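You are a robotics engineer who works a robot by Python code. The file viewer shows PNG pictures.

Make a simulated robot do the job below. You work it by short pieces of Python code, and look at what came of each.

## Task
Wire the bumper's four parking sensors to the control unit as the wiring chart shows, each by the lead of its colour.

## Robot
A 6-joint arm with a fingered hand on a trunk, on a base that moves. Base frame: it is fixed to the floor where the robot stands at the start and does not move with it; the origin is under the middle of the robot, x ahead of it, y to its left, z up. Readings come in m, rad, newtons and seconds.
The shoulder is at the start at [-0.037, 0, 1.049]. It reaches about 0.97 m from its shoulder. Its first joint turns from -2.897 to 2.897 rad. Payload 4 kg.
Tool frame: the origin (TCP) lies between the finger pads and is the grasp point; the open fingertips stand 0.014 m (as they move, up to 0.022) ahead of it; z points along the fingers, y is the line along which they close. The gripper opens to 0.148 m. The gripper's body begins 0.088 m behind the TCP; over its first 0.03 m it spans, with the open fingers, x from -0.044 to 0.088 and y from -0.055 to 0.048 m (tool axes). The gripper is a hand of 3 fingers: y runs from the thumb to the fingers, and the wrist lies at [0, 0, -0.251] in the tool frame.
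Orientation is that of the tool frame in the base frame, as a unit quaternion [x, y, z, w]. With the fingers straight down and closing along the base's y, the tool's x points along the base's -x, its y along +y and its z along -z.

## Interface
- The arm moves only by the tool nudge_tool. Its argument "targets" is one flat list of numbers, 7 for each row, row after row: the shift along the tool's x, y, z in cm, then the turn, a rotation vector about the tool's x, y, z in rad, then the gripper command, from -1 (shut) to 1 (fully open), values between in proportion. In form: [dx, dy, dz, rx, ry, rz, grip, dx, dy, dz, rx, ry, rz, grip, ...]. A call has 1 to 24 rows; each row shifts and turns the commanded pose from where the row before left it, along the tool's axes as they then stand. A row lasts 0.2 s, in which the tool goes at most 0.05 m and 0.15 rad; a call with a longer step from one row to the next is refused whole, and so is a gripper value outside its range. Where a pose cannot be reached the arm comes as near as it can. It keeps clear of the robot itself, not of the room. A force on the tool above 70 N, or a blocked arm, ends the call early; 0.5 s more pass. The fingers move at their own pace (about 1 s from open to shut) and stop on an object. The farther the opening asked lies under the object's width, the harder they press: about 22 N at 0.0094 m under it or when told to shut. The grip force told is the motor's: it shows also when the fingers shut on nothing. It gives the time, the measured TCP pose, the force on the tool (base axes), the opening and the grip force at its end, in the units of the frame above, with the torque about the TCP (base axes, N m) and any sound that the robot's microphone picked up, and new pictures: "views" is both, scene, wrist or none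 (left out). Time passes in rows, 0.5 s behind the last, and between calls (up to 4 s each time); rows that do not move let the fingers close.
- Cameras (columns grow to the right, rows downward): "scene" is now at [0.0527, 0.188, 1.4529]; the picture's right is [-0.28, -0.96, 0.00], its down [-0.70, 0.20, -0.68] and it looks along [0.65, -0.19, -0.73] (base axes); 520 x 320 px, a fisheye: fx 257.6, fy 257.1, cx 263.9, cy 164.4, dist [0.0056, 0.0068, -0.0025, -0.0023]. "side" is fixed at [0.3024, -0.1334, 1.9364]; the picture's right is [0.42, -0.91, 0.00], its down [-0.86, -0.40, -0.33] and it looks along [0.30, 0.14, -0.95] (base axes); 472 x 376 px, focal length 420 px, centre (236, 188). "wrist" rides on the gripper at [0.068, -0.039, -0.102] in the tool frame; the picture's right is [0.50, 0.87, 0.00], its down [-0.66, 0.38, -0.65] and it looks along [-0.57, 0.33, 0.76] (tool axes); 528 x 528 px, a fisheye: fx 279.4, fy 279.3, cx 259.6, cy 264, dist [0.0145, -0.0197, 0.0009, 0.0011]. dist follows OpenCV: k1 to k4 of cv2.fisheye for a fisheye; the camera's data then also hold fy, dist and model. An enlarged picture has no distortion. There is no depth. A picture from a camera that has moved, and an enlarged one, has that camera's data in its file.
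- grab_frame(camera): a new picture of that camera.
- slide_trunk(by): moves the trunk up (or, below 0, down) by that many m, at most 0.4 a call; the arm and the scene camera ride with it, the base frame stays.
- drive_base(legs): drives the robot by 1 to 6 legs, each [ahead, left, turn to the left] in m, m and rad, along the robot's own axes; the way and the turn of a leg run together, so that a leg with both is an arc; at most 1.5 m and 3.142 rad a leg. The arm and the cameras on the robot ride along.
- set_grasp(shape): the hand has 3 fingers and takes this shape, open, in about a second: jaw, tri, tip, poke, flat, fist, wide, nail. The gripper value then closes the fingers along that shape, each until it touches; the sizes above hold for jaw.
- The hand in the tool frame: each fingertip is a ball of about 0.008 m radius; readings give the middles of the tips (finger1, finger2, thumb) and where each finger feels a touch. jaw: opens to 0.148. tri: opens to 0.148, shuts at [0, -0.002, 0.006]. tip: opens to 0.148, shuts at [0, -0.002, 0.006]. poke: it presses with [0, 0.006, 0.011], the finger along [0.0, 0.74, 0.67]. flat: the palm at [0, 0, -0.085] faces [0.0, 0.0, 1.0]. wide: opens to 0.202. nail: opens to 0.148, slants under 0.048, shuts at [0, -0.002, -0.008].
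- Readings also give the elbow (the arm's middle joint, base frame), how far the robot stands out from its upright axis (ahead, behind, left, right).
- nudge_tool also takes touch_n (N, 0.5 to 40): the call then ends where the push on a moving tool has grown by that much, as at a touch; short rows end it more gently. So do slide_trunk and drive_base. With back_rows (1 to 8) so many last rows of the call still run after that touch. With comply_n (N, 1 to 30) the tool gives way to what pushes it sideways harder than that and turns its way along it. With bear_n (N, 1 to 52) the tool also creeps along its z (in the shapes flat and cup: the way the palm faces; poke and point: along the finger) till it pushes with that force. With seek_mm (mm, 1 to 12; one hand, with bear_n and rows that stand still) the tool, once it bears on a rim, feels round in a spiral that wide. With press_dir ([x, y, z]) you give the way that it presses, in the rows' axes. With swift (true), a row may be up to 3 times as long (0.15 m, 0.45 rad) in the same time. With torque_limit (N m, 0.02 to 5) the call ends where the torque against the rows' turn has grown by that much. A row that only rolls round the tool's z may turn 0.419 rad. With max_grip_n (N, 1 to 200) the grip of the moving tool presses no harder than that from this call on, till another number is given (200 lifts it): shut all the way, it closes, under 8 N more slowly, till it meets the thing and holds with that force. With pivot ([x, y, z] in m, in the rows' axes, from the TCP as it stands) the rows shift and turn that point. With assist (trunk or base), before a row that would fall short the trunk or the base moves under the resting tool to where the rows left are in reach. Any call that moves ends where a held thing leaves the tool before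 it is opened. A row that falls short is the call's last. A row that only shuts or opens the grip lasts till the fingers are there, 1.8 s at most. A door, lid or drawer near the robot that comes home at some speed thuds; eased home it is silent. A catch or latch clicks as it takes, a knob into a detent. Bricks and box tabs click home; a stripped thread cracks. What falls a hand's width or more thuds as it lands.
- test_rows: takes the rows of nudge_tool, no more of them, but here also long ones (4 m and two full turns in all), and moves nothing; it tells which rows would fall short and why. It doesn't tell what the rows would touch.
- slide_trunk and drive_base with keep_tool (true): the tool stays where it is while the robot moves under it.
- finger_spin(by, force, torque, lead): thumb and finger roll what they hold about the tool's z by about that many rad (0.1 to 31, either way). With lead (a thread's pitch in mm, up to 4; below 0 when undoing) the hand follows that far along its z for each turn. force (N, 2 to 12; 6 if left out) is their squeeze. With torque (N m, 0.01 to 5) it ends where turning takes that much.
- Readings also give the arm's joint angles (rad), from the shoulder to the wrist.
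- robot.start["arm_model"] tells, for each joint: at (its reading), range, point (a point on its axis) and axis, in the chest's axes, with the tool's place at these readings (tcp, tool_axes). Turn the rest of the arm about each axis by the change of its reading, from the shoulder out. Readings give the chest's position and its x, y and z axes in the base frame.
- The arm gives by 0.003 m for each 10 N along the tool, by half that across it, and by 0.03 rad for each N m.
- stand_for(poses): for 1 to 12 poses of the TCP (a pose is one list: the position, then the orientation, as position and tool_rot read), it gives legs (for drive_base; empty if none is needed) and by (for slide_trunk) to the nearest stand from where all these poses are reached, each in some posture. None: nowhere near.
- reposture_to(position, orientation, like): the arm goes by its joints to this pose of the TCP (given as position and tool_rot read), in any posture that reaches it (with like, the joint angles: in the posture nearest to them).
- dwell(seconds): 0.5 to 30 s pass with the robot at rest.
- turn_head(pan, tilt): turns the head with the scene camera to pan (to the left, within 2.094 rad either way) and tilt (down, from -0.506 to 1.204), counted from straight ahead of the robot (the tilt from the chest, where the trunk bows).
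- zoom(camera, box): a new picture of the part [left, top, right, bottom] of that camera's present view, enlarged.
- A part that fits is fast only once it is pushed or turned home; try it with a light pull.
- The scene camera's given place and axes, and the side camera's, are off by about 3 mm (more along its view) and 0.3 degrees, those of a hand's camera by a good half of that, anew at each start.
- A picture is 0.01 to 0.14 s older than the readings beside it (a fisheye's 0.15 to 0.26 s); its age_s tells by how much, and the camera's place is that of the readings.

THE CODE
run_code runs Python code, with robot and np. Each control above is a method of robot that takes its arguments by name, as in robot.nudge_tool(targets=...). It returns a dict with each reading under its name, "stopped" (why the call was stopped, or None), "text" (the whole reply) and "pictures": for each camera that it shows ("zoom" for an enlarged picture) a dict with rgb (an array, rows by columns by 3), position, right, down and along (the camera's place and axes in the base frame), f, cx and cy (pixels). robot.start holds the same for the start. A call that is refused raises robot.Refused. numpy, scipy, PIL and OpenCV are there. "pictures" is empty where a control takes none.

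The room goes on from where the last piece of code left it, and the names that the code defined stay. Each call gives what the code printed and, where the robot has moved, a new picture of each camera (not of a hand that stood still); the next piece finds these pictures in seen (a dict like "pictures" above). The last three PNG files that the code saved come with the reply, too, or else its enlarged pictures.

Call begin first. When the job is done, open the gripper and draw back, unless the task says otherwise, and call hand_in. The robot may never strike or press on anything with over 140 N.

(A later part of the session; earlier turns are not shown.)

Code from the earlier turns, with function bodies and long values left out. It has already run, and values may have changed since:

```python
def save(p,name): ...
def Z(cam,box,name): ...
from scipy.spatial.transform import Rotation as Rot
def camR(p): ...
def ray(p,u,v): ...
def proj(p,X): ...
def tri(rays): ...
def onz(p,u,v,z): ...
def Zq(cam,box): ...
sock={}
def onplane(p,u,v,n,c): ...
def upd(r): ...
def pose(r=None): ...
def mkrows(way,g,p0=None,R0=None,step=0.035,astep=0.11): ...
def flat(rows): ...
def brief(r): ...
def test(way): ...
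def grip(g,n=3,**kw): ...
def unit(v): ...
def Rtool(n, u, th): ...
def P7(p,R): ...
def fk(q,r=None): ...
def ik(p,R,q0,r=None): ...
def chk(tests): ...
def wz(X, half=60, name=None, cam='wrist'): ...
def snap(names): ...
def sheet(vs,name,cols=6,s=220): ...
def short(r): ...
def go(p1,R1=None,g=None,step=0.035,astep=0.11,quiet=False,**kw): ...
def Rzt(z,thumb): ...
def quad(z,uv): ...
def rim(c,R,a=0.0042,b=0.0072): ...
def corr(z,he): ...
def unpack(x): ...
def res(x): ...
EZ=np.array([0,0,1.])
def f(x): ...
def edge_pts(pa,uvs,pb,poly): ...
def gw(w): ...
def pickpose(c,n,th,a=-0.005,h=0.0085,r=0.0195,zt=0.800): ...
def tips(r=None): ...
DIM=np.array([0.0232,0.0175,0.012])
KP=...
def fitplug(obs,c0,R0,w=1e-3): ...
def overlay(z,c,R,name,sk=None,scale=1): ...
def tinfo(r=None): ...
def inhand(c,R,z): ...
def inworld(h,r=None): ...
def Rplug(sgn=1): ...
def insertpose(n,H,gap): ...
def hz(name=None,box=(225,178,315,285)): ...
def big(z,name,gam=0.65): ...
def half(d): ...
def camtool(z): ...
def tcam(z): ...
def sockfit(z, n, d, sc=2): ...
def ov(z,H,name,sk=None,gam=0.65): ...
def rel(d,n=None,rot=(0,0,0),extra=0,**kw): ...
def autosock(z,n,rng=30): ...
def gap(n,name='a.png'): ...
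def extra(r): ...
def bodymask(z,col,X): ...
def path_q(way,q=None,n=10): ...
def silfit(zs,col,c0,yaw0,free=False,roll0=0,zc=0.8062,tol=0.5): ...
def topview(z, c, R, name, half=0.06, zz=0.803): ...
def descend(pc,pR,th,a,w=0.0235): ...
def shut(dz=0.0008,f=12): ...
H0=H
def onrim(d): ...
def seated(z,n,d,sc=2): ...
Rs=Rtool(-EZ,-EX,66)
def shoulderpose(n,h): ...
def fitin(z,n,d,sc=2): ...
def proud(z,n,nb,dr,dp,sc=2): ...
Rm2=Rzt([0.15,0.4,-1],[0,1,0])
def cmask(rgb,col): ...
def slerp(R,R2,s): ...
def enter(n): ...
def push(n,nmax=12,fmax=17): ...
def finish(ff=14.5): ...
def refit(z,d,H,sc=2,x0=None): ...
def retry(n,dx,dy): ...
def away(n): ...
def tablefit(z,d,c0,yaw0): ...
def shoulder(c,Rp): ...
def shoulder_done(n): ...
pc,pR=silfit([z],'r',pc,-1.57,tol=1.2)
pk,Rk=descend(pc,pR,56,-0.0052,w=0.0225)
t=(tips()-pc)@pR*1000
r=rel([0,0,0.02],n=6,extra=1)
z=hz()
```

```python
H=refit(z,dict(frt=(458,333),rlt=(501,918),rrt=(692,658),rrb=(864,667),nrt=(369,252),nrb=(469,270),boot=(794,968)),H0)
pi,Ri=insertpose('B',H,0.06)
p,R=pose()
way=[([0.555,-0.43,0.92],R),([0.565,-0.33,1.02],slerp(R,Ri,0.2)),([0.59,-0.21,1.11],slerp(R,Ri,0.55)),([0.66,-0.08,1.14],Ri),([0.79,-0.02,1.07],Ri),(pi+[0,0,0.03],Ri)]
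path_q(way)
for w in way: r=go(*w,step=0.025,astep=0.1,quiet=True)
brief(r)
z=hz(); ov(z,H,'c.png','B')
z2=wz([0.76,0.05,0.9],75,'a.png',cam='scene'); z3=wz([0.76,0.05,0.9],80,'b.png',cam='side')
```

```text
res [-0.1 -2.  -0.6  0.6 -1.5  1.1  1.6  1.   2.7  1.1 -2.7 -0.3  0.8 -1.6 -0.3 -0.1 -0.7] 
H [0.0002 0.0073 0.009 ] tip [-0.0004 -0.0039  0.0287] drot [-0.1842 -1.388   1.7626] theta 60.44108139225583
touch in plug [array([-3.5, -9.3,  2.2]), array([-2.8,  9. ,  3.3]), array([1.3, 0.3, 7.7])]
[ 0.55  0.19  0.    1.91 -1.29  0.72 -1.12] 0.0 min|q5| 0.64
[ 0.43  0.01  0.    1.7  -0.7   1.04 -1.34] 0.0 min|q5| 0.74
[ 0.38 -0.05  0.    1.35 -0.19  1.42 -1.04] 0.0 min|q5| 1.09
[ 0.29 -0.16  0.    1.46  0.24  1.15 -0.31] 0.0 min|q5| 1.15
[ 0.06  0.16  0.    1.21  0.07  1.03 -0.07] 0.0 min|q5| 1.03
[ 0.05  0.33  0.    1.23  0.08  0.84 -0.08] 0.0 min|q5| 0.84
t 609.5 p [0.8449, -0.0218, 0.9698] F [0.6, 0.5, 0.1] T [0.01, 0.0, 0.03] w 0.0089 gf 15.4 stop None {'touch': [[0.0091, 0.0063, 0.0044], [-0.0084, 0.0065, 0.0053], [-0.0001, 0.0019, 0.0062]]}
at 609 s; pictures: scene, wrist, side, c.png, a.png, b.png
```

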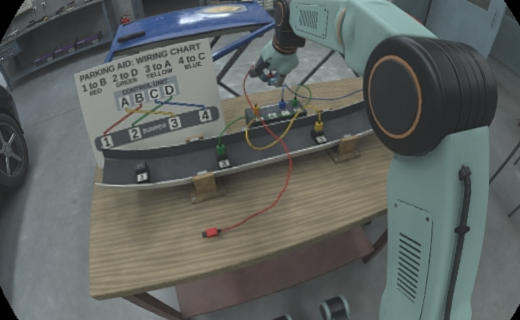

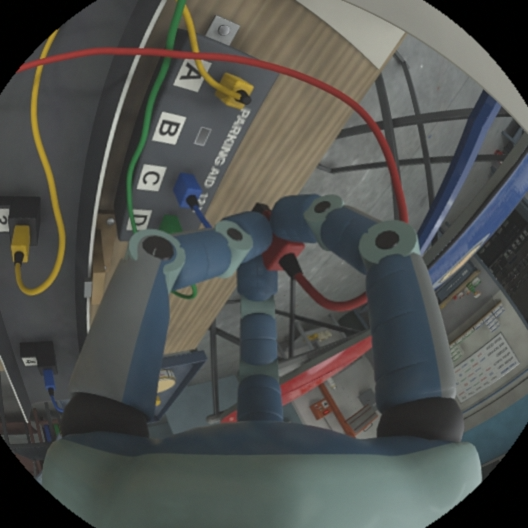

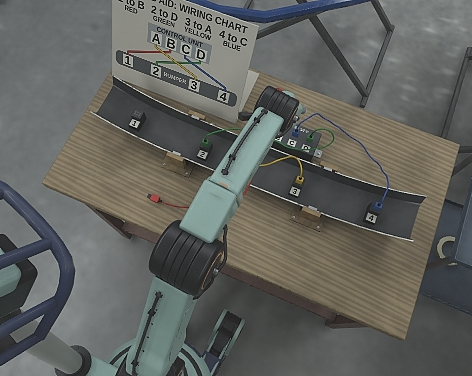

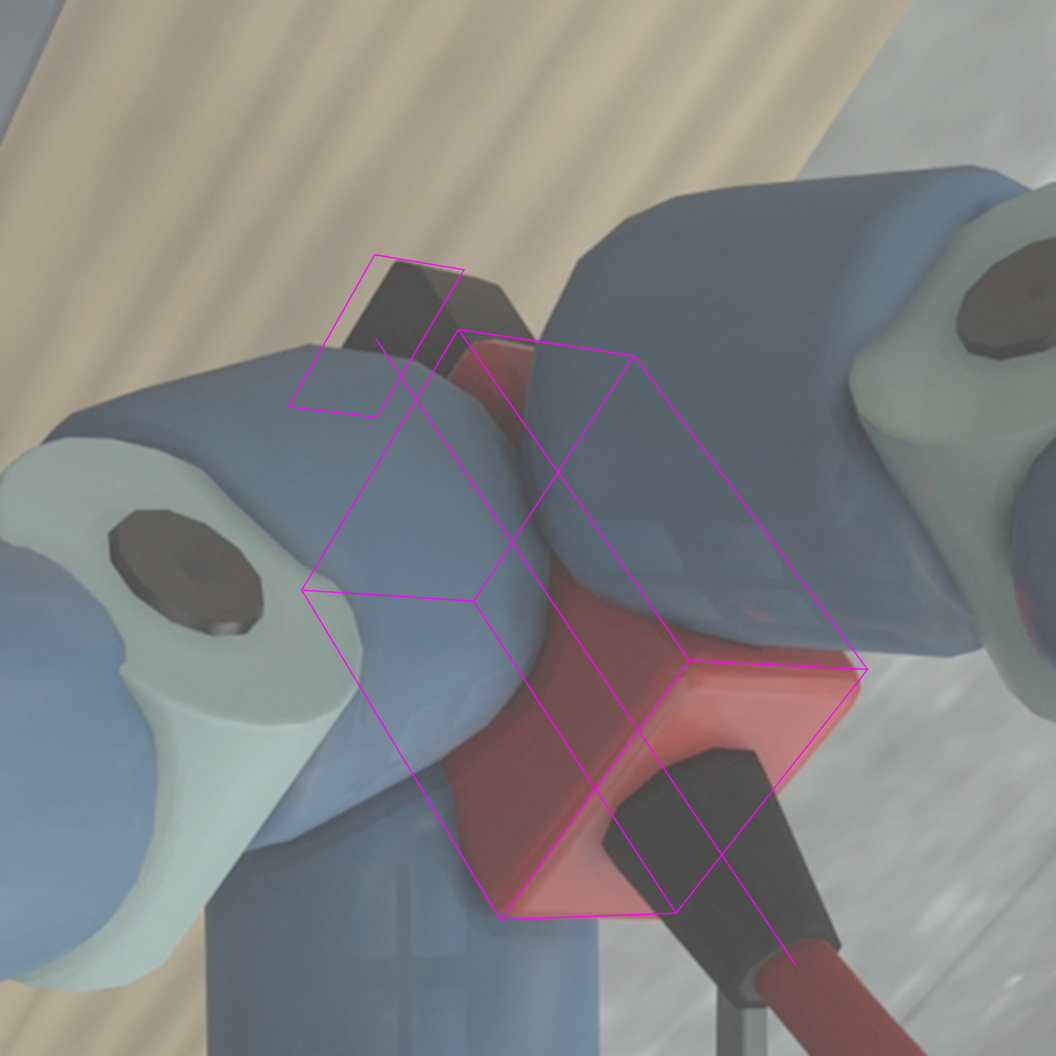

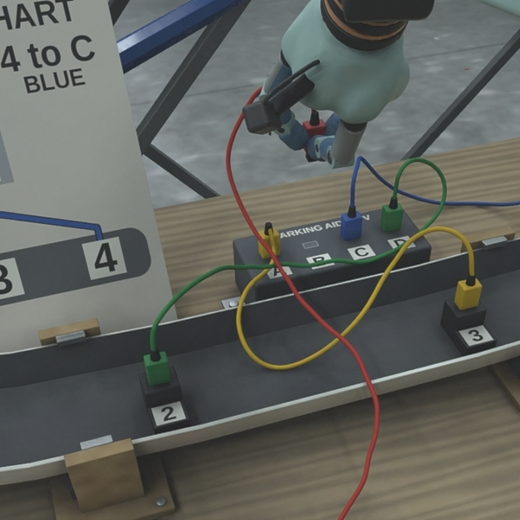

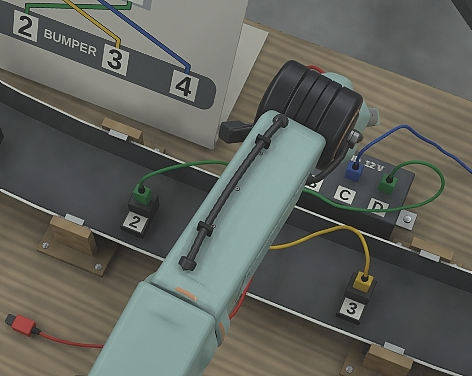

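```python
H=refit(z,dict(frt=(475,336),rlt=(502,921),rrt=(687,663),rrb=(865,671),nrt=(397,261),nrb=(499,284),boot=(788,970)),H)
pi,Ri=insertpose('B',H,0.05); go(pi,Ri,step=0.01,quiet=True)
pi,Ri=insertpose('B',H,0.014)
r=go(pi,Ri,step=0.005,touch_n=2.5)
z=hz(); ov(z,H,'c.png','B')
z2=wz([0.84,-0.02,0.88],35,'a.png',cam='scene')
```

```text
res [-0.9 -0.7 -0.4 -0.3 -2.1 -1.2  3.5  2.4  2.4  1.4 -2.7 -1.7  0.5 -0.4 -0.8  0.3  0. ] 
H [0.0002 0.008  0.0091] tip [-0.0005 -0.002   0.0295] drot [-1.3205  3.3963  0.2385] theta 63.834457953515255
touch in plug [array([-3.7, -9. ,  3.1]), array([-2.5,  8.5,  3.5]), array([ 0.1, -0.1,  6.8])]
t 612.6 p [0.8419, -0.0213, 0.8984] F [0.1, 0.9, -0.9] T [0.0, -0.01, -0.05] w 0.0089 gf 15.7 stop None {'touch': [[0.0088, 0.0059, 0.0052], [-0.0082, 0.0069, 0.0049], [-0.0006, 0.0017, 0.0054]]}
   err mm [-1.2704 -0.623   3.2493] deg 0.55 q [0.049, 0.401, 0.0, 1.299, 0.082, 0.757, -0.065]
at 613 s; pictures: scene, wrist, side, c.png, a.png
```

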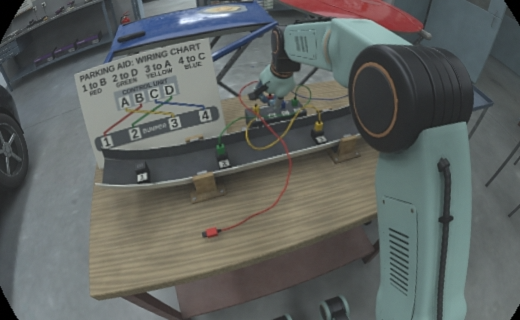

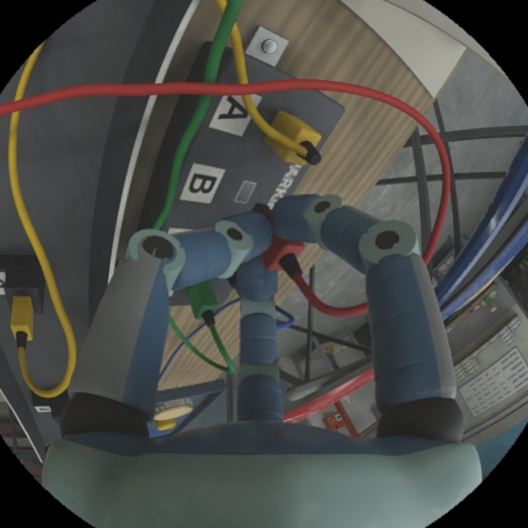

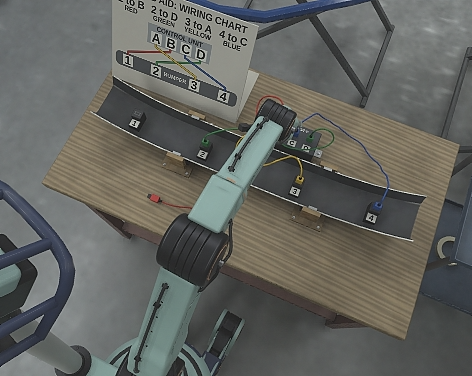

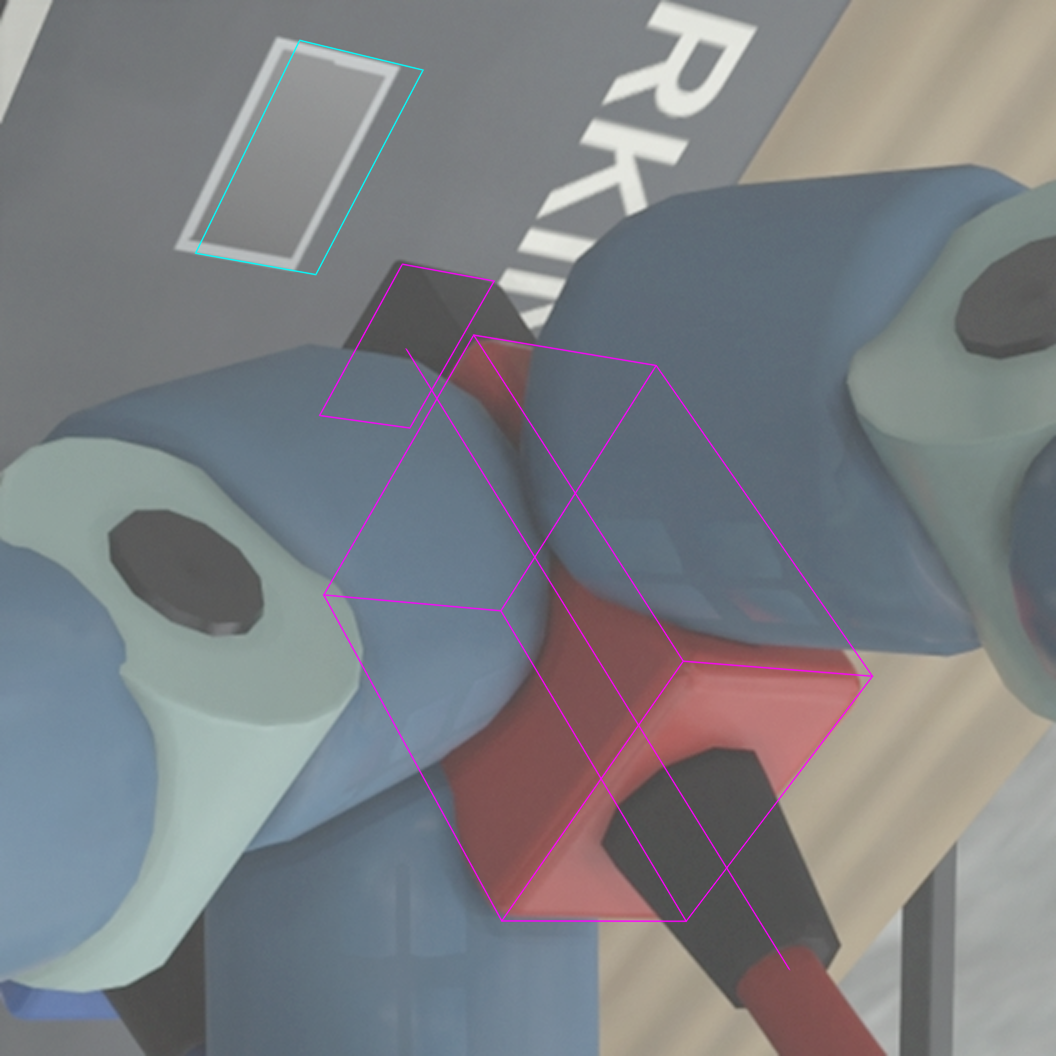

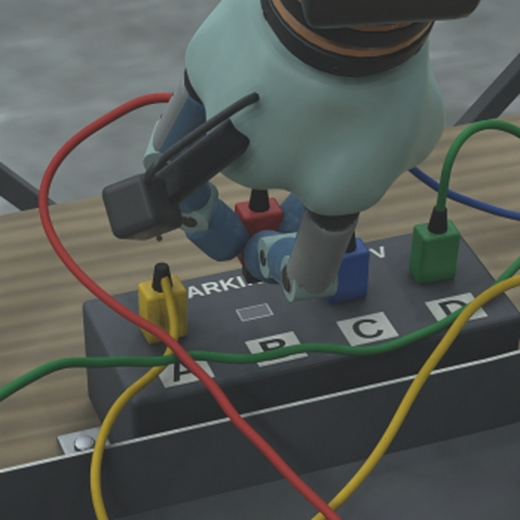

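```python
d,z=enter('B')
z2=wz([0.84,-0.02,0.88],28,'b.png',cam='scene')
```

```text
sock shift [-0.69  0.05 -0.61] [-0.1 -0.   0.2  0.2 -1.   0.1 -0.9]
tip-sock [ 0.19 -0.15  7.67] [0.2 0.5 0.2]
sock shift [ 0.12 -0.95  0.64] [ 0.   0.1 -0.  -0.3  0.2 -1.4  0.9]
tip-sock [0.18 0.64 2.62] [0.2 0.5 0.2]
sock shift [-0.22  0.14 -0.27] [-0.  -0.   0.1  0.1 -0.3  0.2 -0.4]
tip-sock [1.22 0.66 1.43] [0.2 0.5 0.2]
t 616.6 p [0.8409, -0.0187, 0.8824] F [0.0, -0.1, 1.6] T [0.0, 0.0, 0.0] w 0.009 gf 16.1 stop stopped in row 5: the force on the tool changed by as much as was asked; the commanded pose now lies on the row's line, as far along as the tool got {'touch': [[0.0092, 0.0064, 0.0049], [-0.0096, 0.006, 0.0051], [0.001, 0.0018, 0.0059]]}
sock shift [0.43 0.18 0.29] [ 0.   0.  -0.1 -0.   0.6  0.3  0.4]
tip-sock [-2.93  1.91  0.86] [0.2 0.5 0.2]
if at the rim plane: [-2.2   1.37  0.  ]
at 617 s; pictures: scene, wrist, side, a.png, b.png
```

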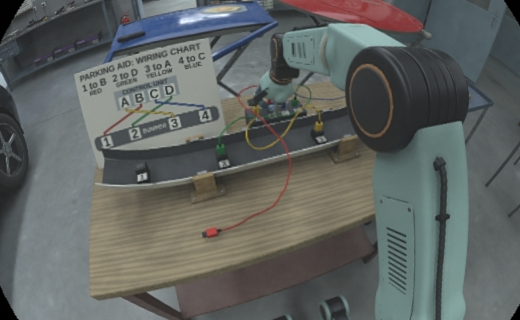

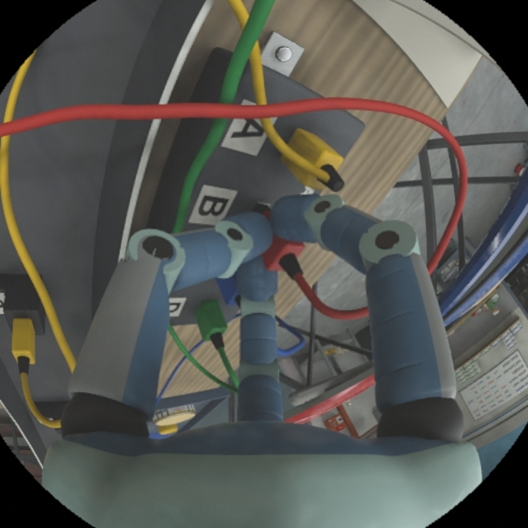

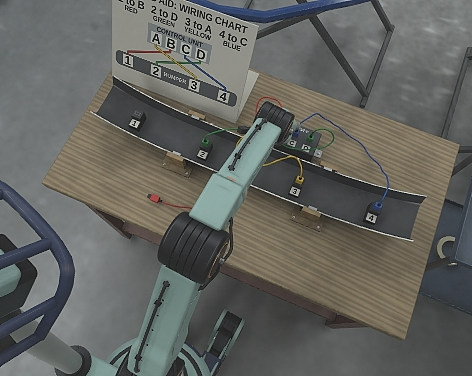

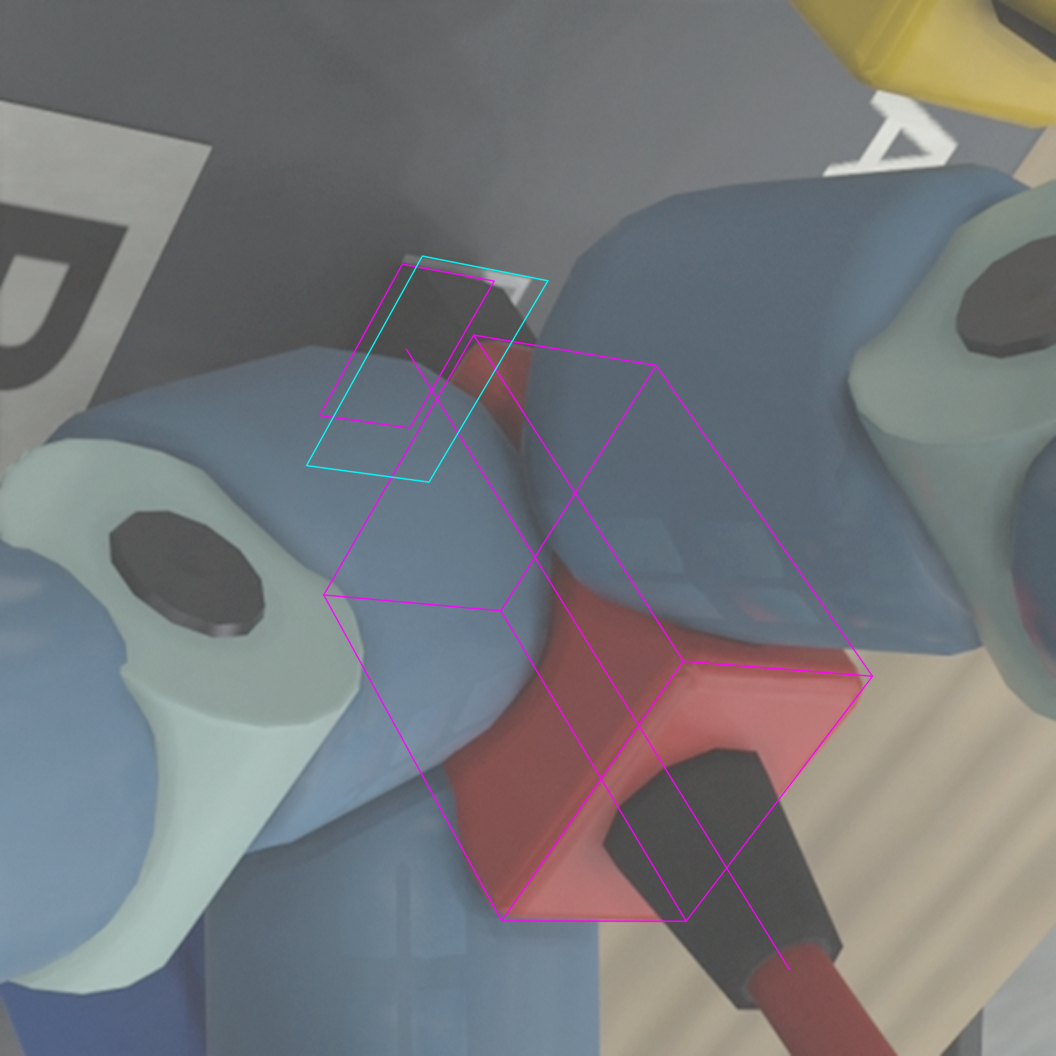

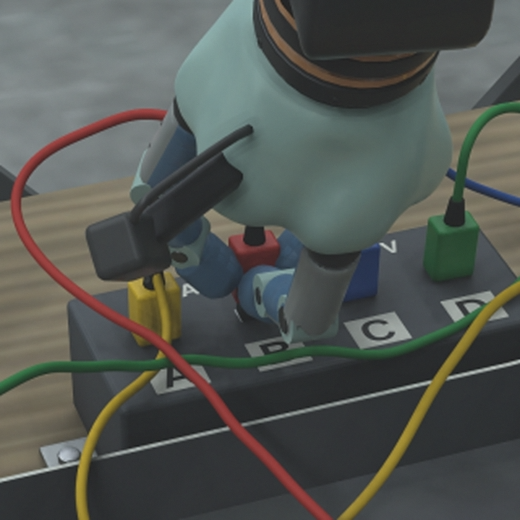

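```python
sx=sockfit(z,'B',{3:(405,254),0:(531,279)}); c,Rp=inworld(H); e=onrim(c+Rp@KP['tip']-sx)
d,z=retry('B',-e[0],-e[1])
```

```text
sock shift [-0.28 -0.2  -0.13] [ 0.   0.1  0.1 -0.1 -0.4 -0.3 -0.2]
if at the rim plane: [-1.13  1.49  0.  ]
t 620.1 p [0.8432, -0.0199, 0.8796] F [0.3, 0.1, 0.6] T [0.01, 0.02, 0.02] w 0.0095 gf 16.0 stop stopped in row 8: the force on the tool changed by as much as was asked; the commanded pose now lies on the row's line, as far along as the tool got {'touch': [[0.0093, 0.0048, 0.0049], [-0.0095, 0.0048, 0.0052], [-0.0007, 0.0031, 0.0052]]}
sock shift [ 0.14  0.63 -0.24] [-0.  -0.  -0.1  0.2  0.2  0.9 -0.3]
tip-sock [-0.33  0.26 -1.4 ] [0.2 0.5 0.2]
if at the rim plane: [-1.52  1.14  0.  ]
at 620 s; pictures: scene, wrist, side, a.png
```

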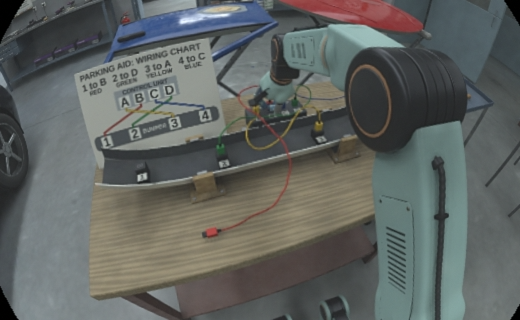

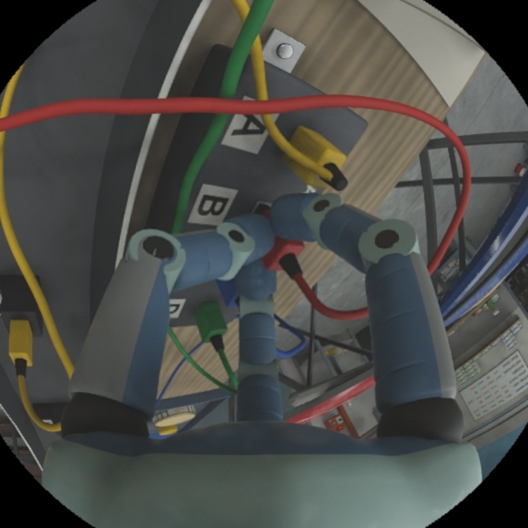

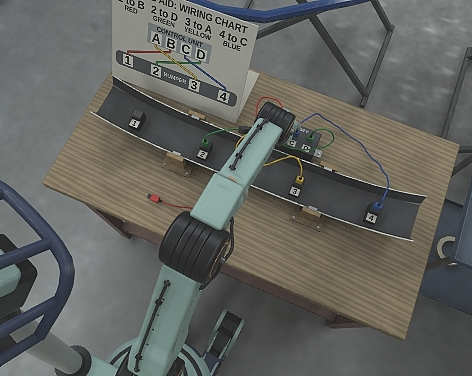

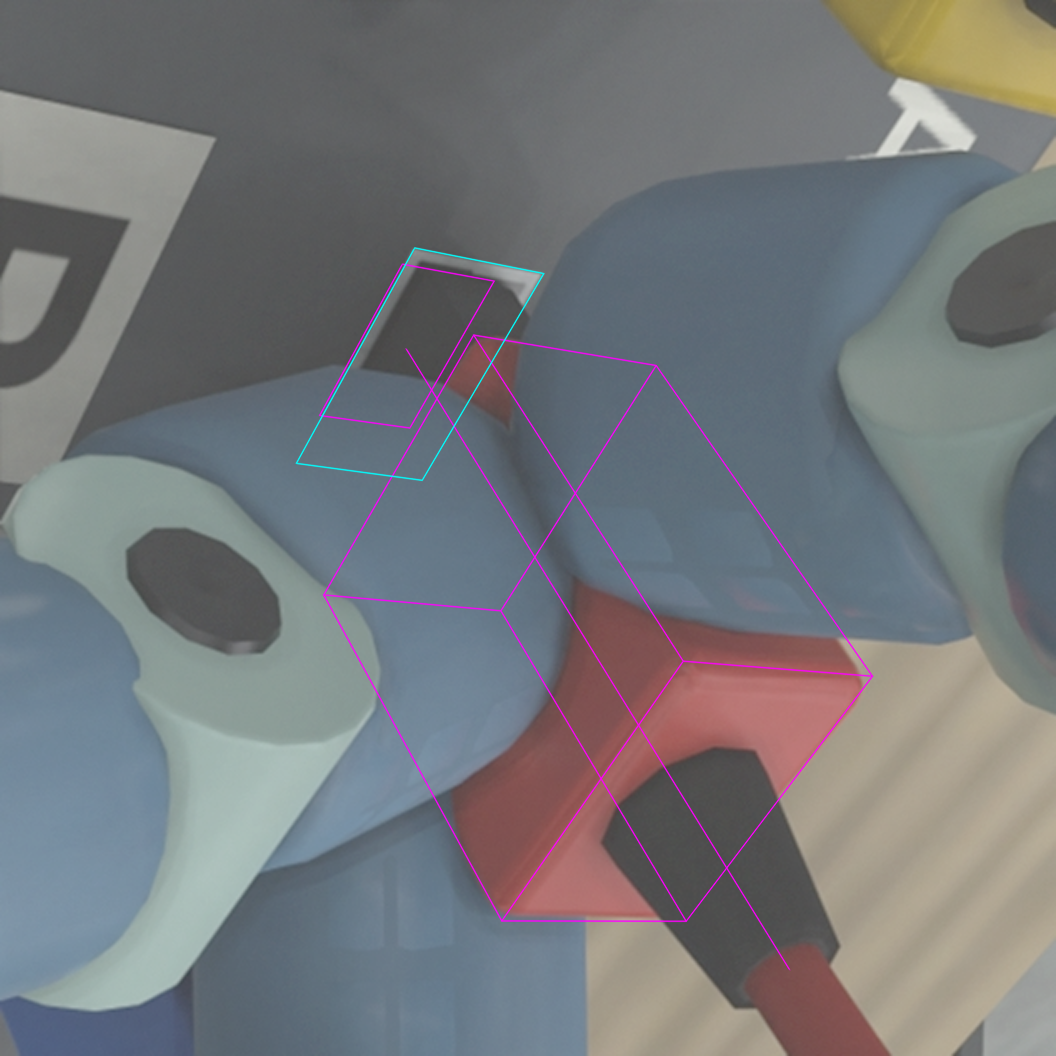

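```python
r=push('B',fmax=14.5); tinfo()
z=hz(); ov(z,H,'a.png','B'); z2=wz([0.84,-0.02,0.88],28,'b.png',cam='scene')
```

```text
seat z 0.8701
[0.8434, -0.0199, 0.8794] [0.03 0.35 1.77] 0.0095 None {}
[0.8428, -0.0203, 0.8795] [-0.72 -0.08  4.25] 0.0094 None {}
[0.8442, -0.0215, 0.8777] [-0.98 -0.17  5.47] 0.0095 None {}
[0.8436, -0.0218, 0.8761] [-1.6   0.3   8.59] 0.0097 None {}
[0.8444, -0.0222, 0.8761] [-2.41  0.69 10.1 ] 0.0097 None {}
[0.8427, -0.0219, 0.8734] [-1.46  0.4  10.73] 0.0097 None {}
[0.8427, -0.0221, 0.8735] [-2.49  0.69 15.02] 0.0097 None {}
w 0.0097 gf 16.5 tips [[0.0136, 0.0047, 0.0053], [-0.0146, 0.0057, 0.0045], [-0.0006, -0.0015, 0.0018]] touch [[0.0092, 0.0047, 0.0049], [-0.0098, 0.006, 0.006], [0.0002, 0.0037, 0.0041]]
at 627 s; pictures: scene, wrist, side, a.png, b.png
```

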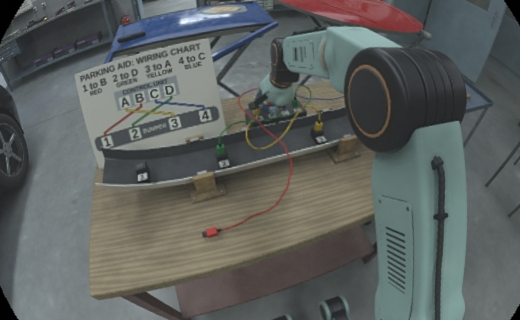

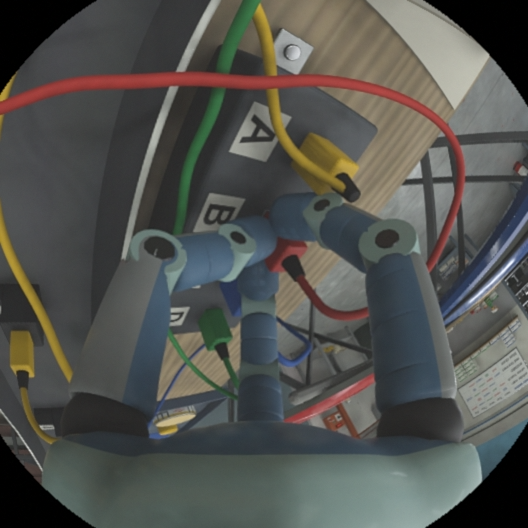

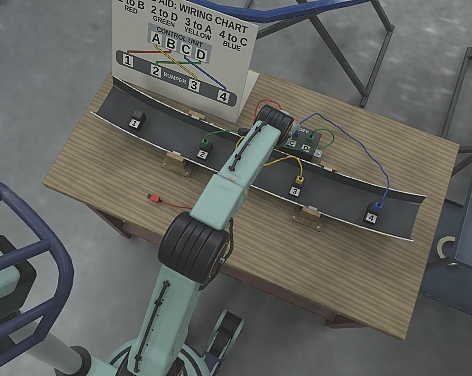

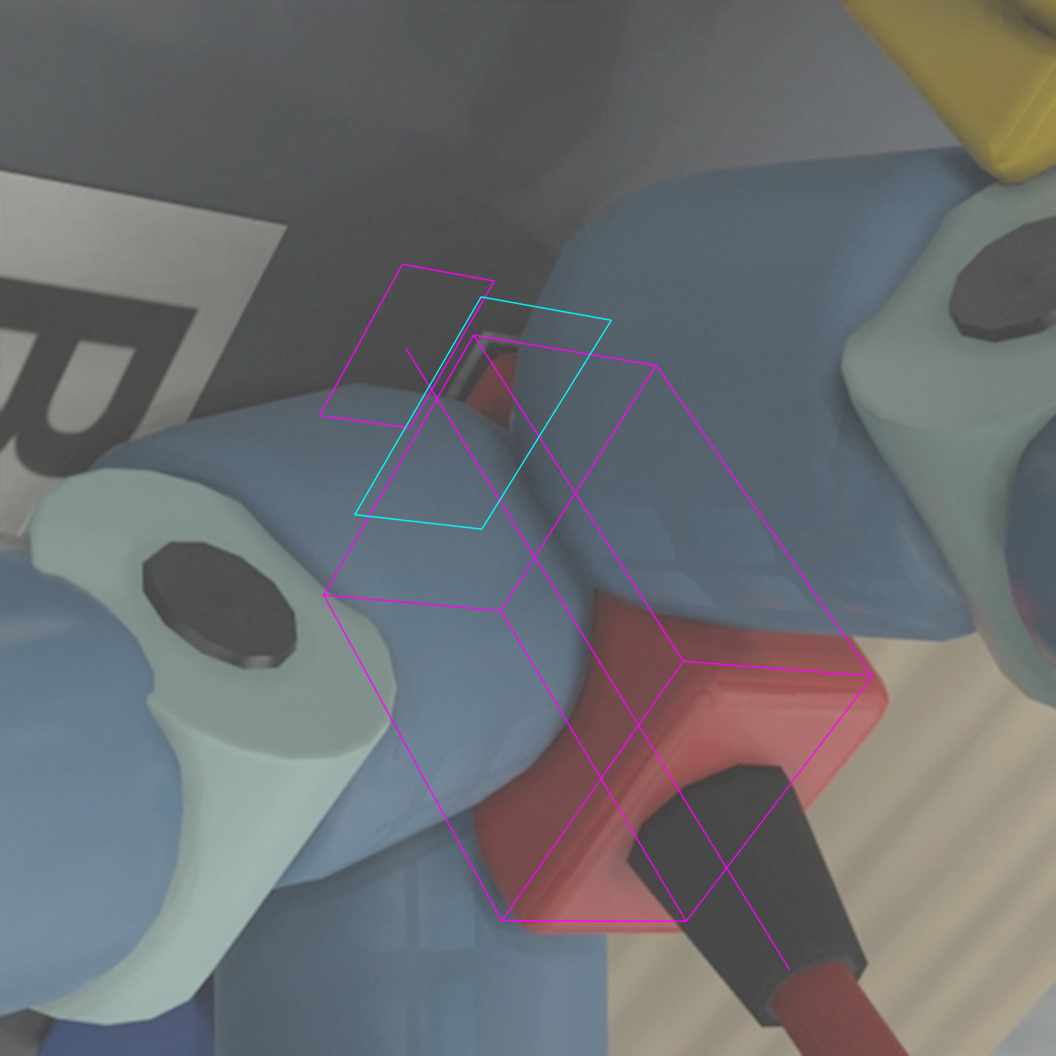

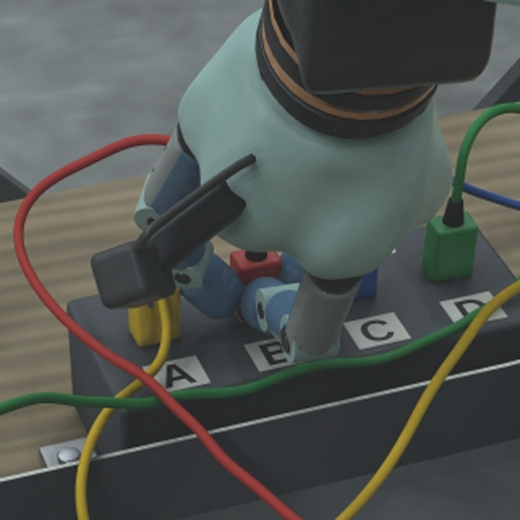

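```python
for i in range(10):
    r=rel([0.0002,0,0.002],n=1,extra=2); print(r['position'],r['mean force'],r['width'],extra(r))
    if r['mean force'][2]<4.5: break
r=grip(gw(0.0215),n=2); brief(r); print(extra(r))
r=rel([0,0,0.008],n=4,extra=1); brief(r)
r=go(shoulderpose('B',0.013),Rs,step=0.003,touch_n=5)
z=hz(box=(215,160,335,300)); c=sock['B']+EZ*(DIM[0]/2+0.003); ov(z,inhand(c,Rplug(),z),'a.png','B'); print(((tips()-sock['B'])*1000).round(1))
```

```text
[0.8427, -0.0221, 0.8736] [-1.94, 1.01, 10.83] 0.0097 {}
[0.8424, -0.0203, 0.8735] [-3.81, 1.58, 7.97] 0.0097 {}
[0.8425, -0.0202, 0.8738] [-2.79, 0.85, 3.62] 0.0096 {}
t 630.9 p [0.8431, -0.0203, 0.8754] F [-0.2, 2.4, 4.0] T [-0.03, -0.01, -0.05] w 0.0212 gf 0.1 stop None {'touch': [[0.0104, 0.0106, 0.0055], [-0.039, 0.0186, -0.0074], [-0.0048, -0.0182, 0.0136]]}
{}
t 632.6 p [0.845, -0.0202, 0.8808] F [-0.2, 0.8, 0.0] T [-0.01, 0.0, -0.02] w 0.0211 gf 0.0 stop None {'touch': [None, [-0.0107, 0.0104, 0.0054], [-0.0049, -0.0254, 0.0167]]}
t 634.4 p [0.846, -0.022, 0.8996] F [0.0, -0.5, -0.4] T [-0.03, 0.0, -0.03] w 0.0204 gf 0.2 stop None {}
   err mm [-0.1357 -1.1098 -0.2413] deg 0.44 q [0.042, 0.436, 0.0, 1.222, 0.045, 0.84, -0.084]
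[[  1.8  15.3  43.4]
 [  3.6 -18.   45.3]
 [-22.7  -2.2  32.5]]
at 634 s; pictures: scene, wrist, side, a.png
```

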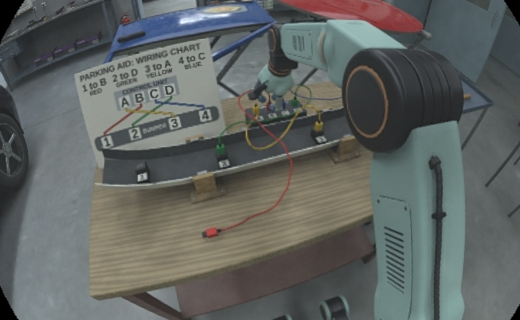

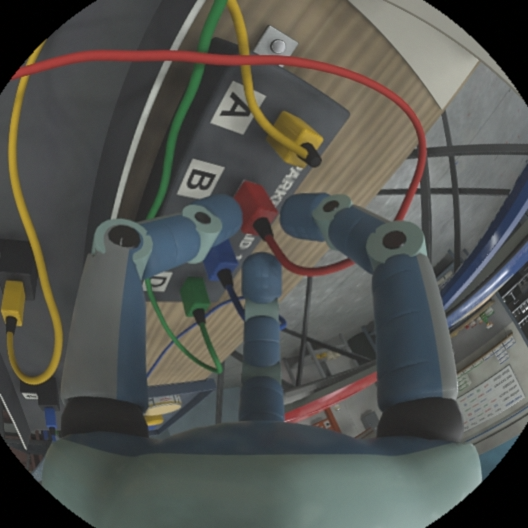

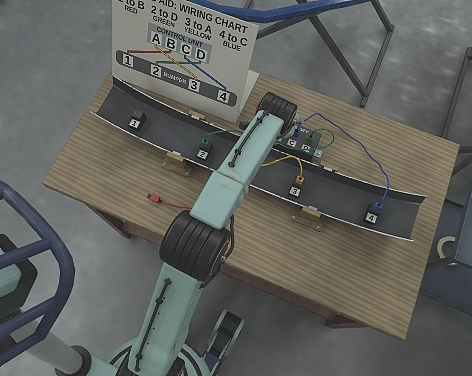

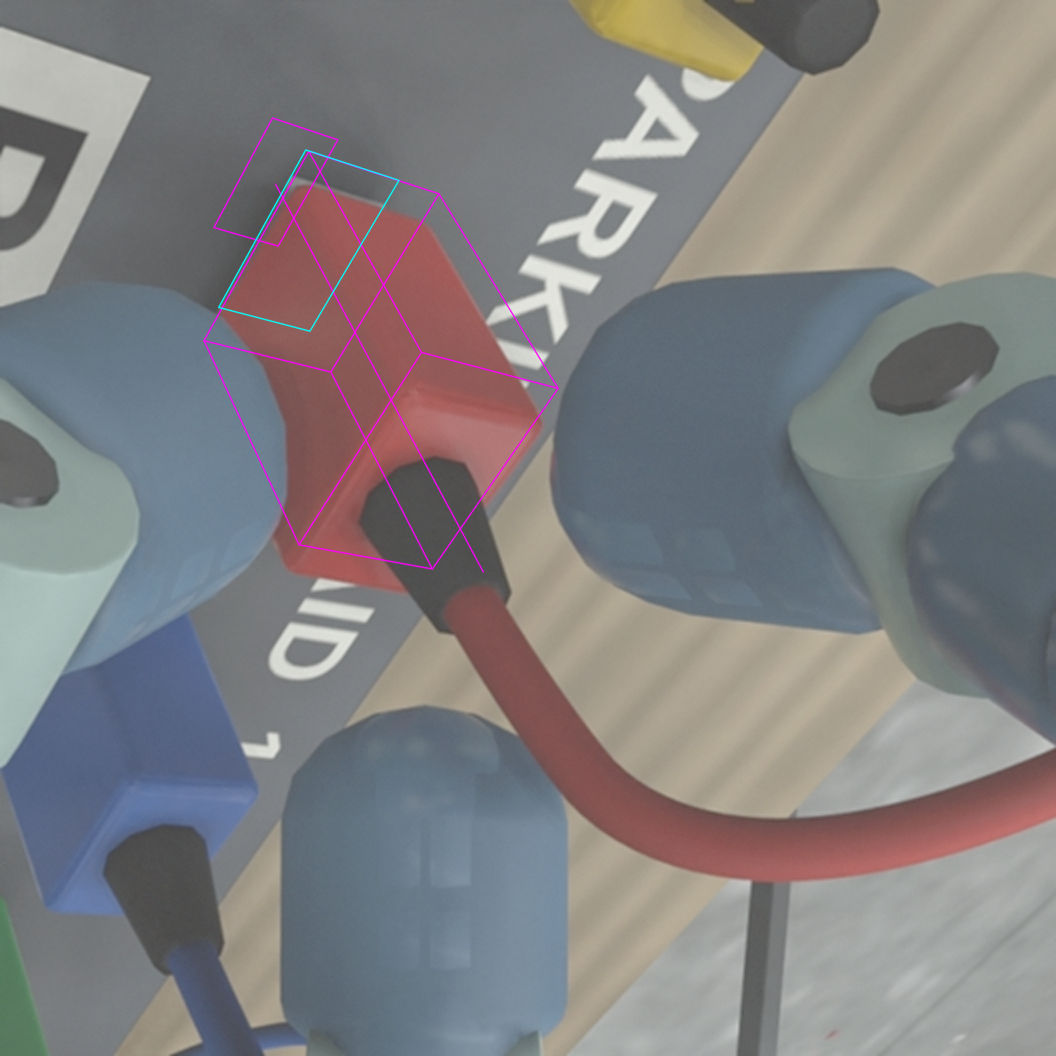

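```python
c,Rp=fitin(z,'B',{3:(293,177),0:(386,204),'frt':(297,183),'frb':(425,219),'rrt':(408,390),'rrb':(546,421),'rlt':(285,571),'boot':(476,604)})
r=shoulder(c,Rp)
if r.get('heard')=='snap':
    zB=shoulder_done('B')
    go([0.76,-0.02,1.03],step=0.012,touch_n=3,quiet=True)
    z2=wz([0.76,0.02,0.87],65,'b.png',cam='scene')
else:
    z=hz(box=(215,160,335,300)); big(z,'a.png')
```

```text
shift [-0.1 -2.   0.5] proud 2.9 tilt [ 0.8  1.2 -0.1] [ 0.1 -1.   0.2  0.2 -0.3 -1.3  0.1  0.3  1.3 -0.8 -0.5 -0.4  1.7  1.5 -2.   0.6 -0.3 -3.9  1.1 -0.1 -0.6]
to shoulder [  0.5183  -1.2688 -17.2928]
w 0.0073 gf 0.1 tips [[0.0099, 0.0057, 0.0065], [-0.01, 0.0049, 0.0057], [-0.0003, -0.0098, 0.0057]] touch None
t 639.1 p [0.8463, -0.0216, 0.8935] F [-0.1, -0.6, 1.1] T [0.06, 0.0, 0.01] w 0.0086 gf 0.0 stop stopped in row 10: the force on the tool changed by as much as was asked; the commanded pose now lies on the row's line, as far along as the tool got {'touch': [[0.0093, 0.0078, 0.0148], [-0.0026, 0.0049, 0.0072], None]}
[0.8464, -0.0212, 0.8932] [0.87 0.59 4.18] 0.0085 None {}
[0.847, -0.0217, 0.8926] [1.19 1.66 7.72] 0.0084 None {}
[0.8461, -0.0219, 0.8933] [1.57 2.15 9.62] 0.0076 None {}
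[0.8469, -0.0212, 0.891] [ 2.1   1.09 10.67] 0.0079 None {'heard': 'snap'}
w 0.0079 gf 0.0 tips [[0.011, 0.0067, 0.0057], [-0.0098, 0.0058, 0.0065], [0.0, -0.0116, 0.0051]] touch [[0.0086, 0.0058, 0.015], [-0.009, 0.0047, 0.0131], None]
[0.846, -0.0213, 0.8916] [ 1.    1.29 12.74] None {}
[0.846, -0.0213, 0.8918] [ 0.14  4.3  15.62] None {}
at 657 s; pictures: scene, wrist, side, a.png, b.png
```

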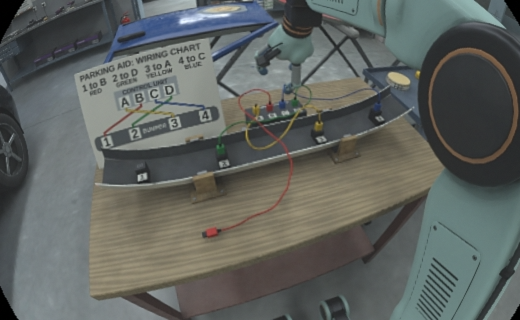

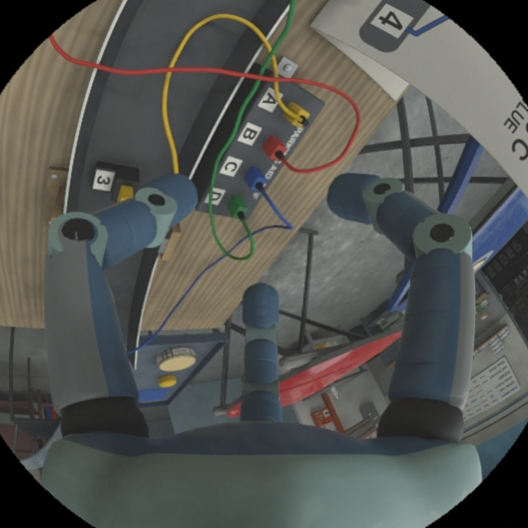

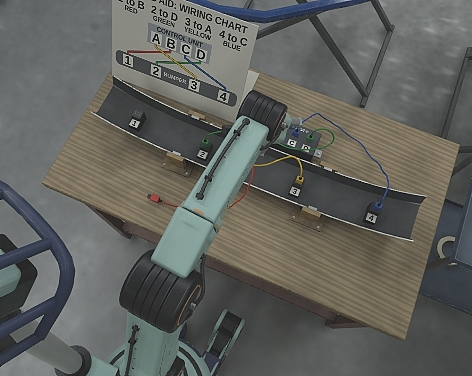

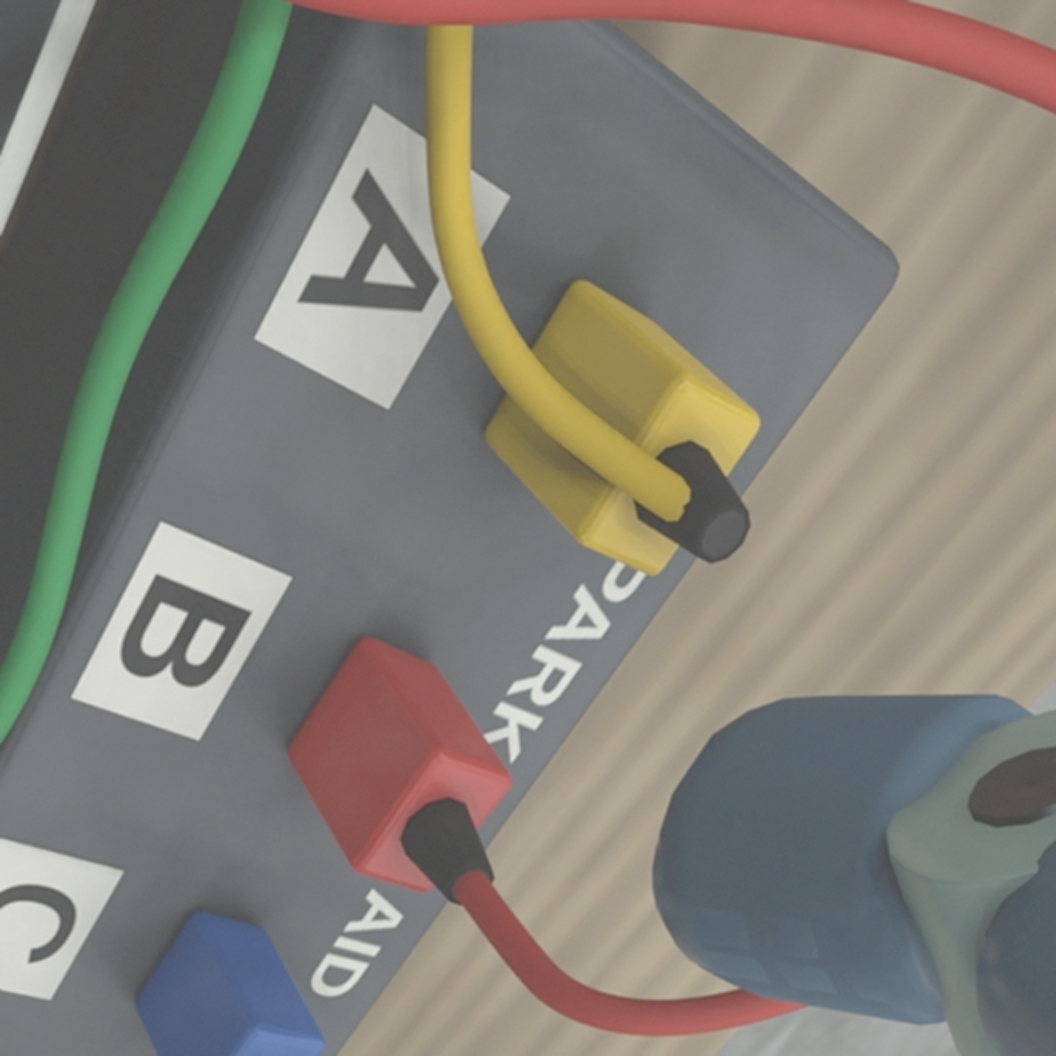

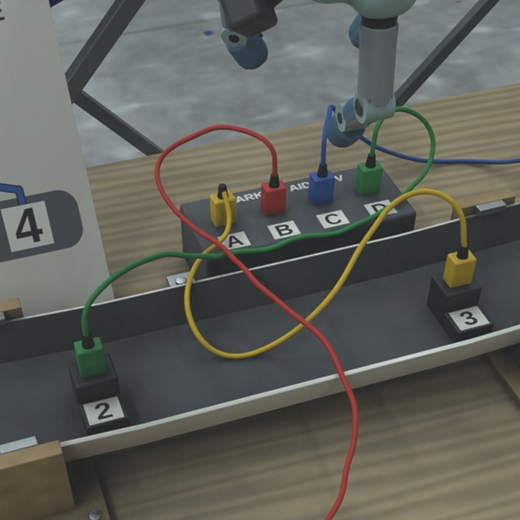

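```python
zs=wz([0.53,0.23,0.806],22,cam='scene')
pc,pR=silfit([zs],'r',[0.53,0.23,0.806],1.6,tol=1.5)
pk,Rk=pickpose(pc,pR[:,0],55)
path_q([([0.57,0.15,1.02],Rm2),(pk+[0,0,0.1],Rk),(pk,Rk)])
go([0.57,0.15,1.02],Rm2,quiet=True)
go(pk+[0,0,0.11],Rk,quiet=True,g=-0.1)
go(pk+[0,0,0.05],Rk,step=0.012,touch_n=3)
z=wz(pc,60)
pc,pR=silfit([z],'r',pc,1.6,tol=1.2); overlay(z,pc,pR,'a.png'); topview(z,pc,pR,'b.png')
```

```text
plug [0.5256 0.2223 0.8062] yaw,roll,pitch [91.8  0.2  0. ] rms mm 0.47
[-0.19 -0.19  0.    1.79  0.34  1.13  1.61] 0.0 min|q5| 1.08
[-0.04 -0.    0.    2.15  1.11  1.14  0.88] 0.0 min|q5| 1.08
[-0.04  0.21  0.    2.22  1.25  1.03  0.58] 0.0 min|q5| 1.03
t 665.4 p [0.527, 0.218, 0.8699] F [0.0, -0.5, -0.7] T [0.0, 0.03, -0.04] w 0.0655 gf 0.0 stop None {}
   err mm [ 1.314   0.0428 -0.0282] deg 0.29 q [-0.037, 0.098, 0.0, 2.187, 1.175, 1.084, 0.733]
plug [0.5304 0.2228 0.8063] yaw,roll,pitch [92.3  0.  -0.1] rms mm 0.38
at 665 s; pictures: scene, wrist, side, a.png, b.png
```

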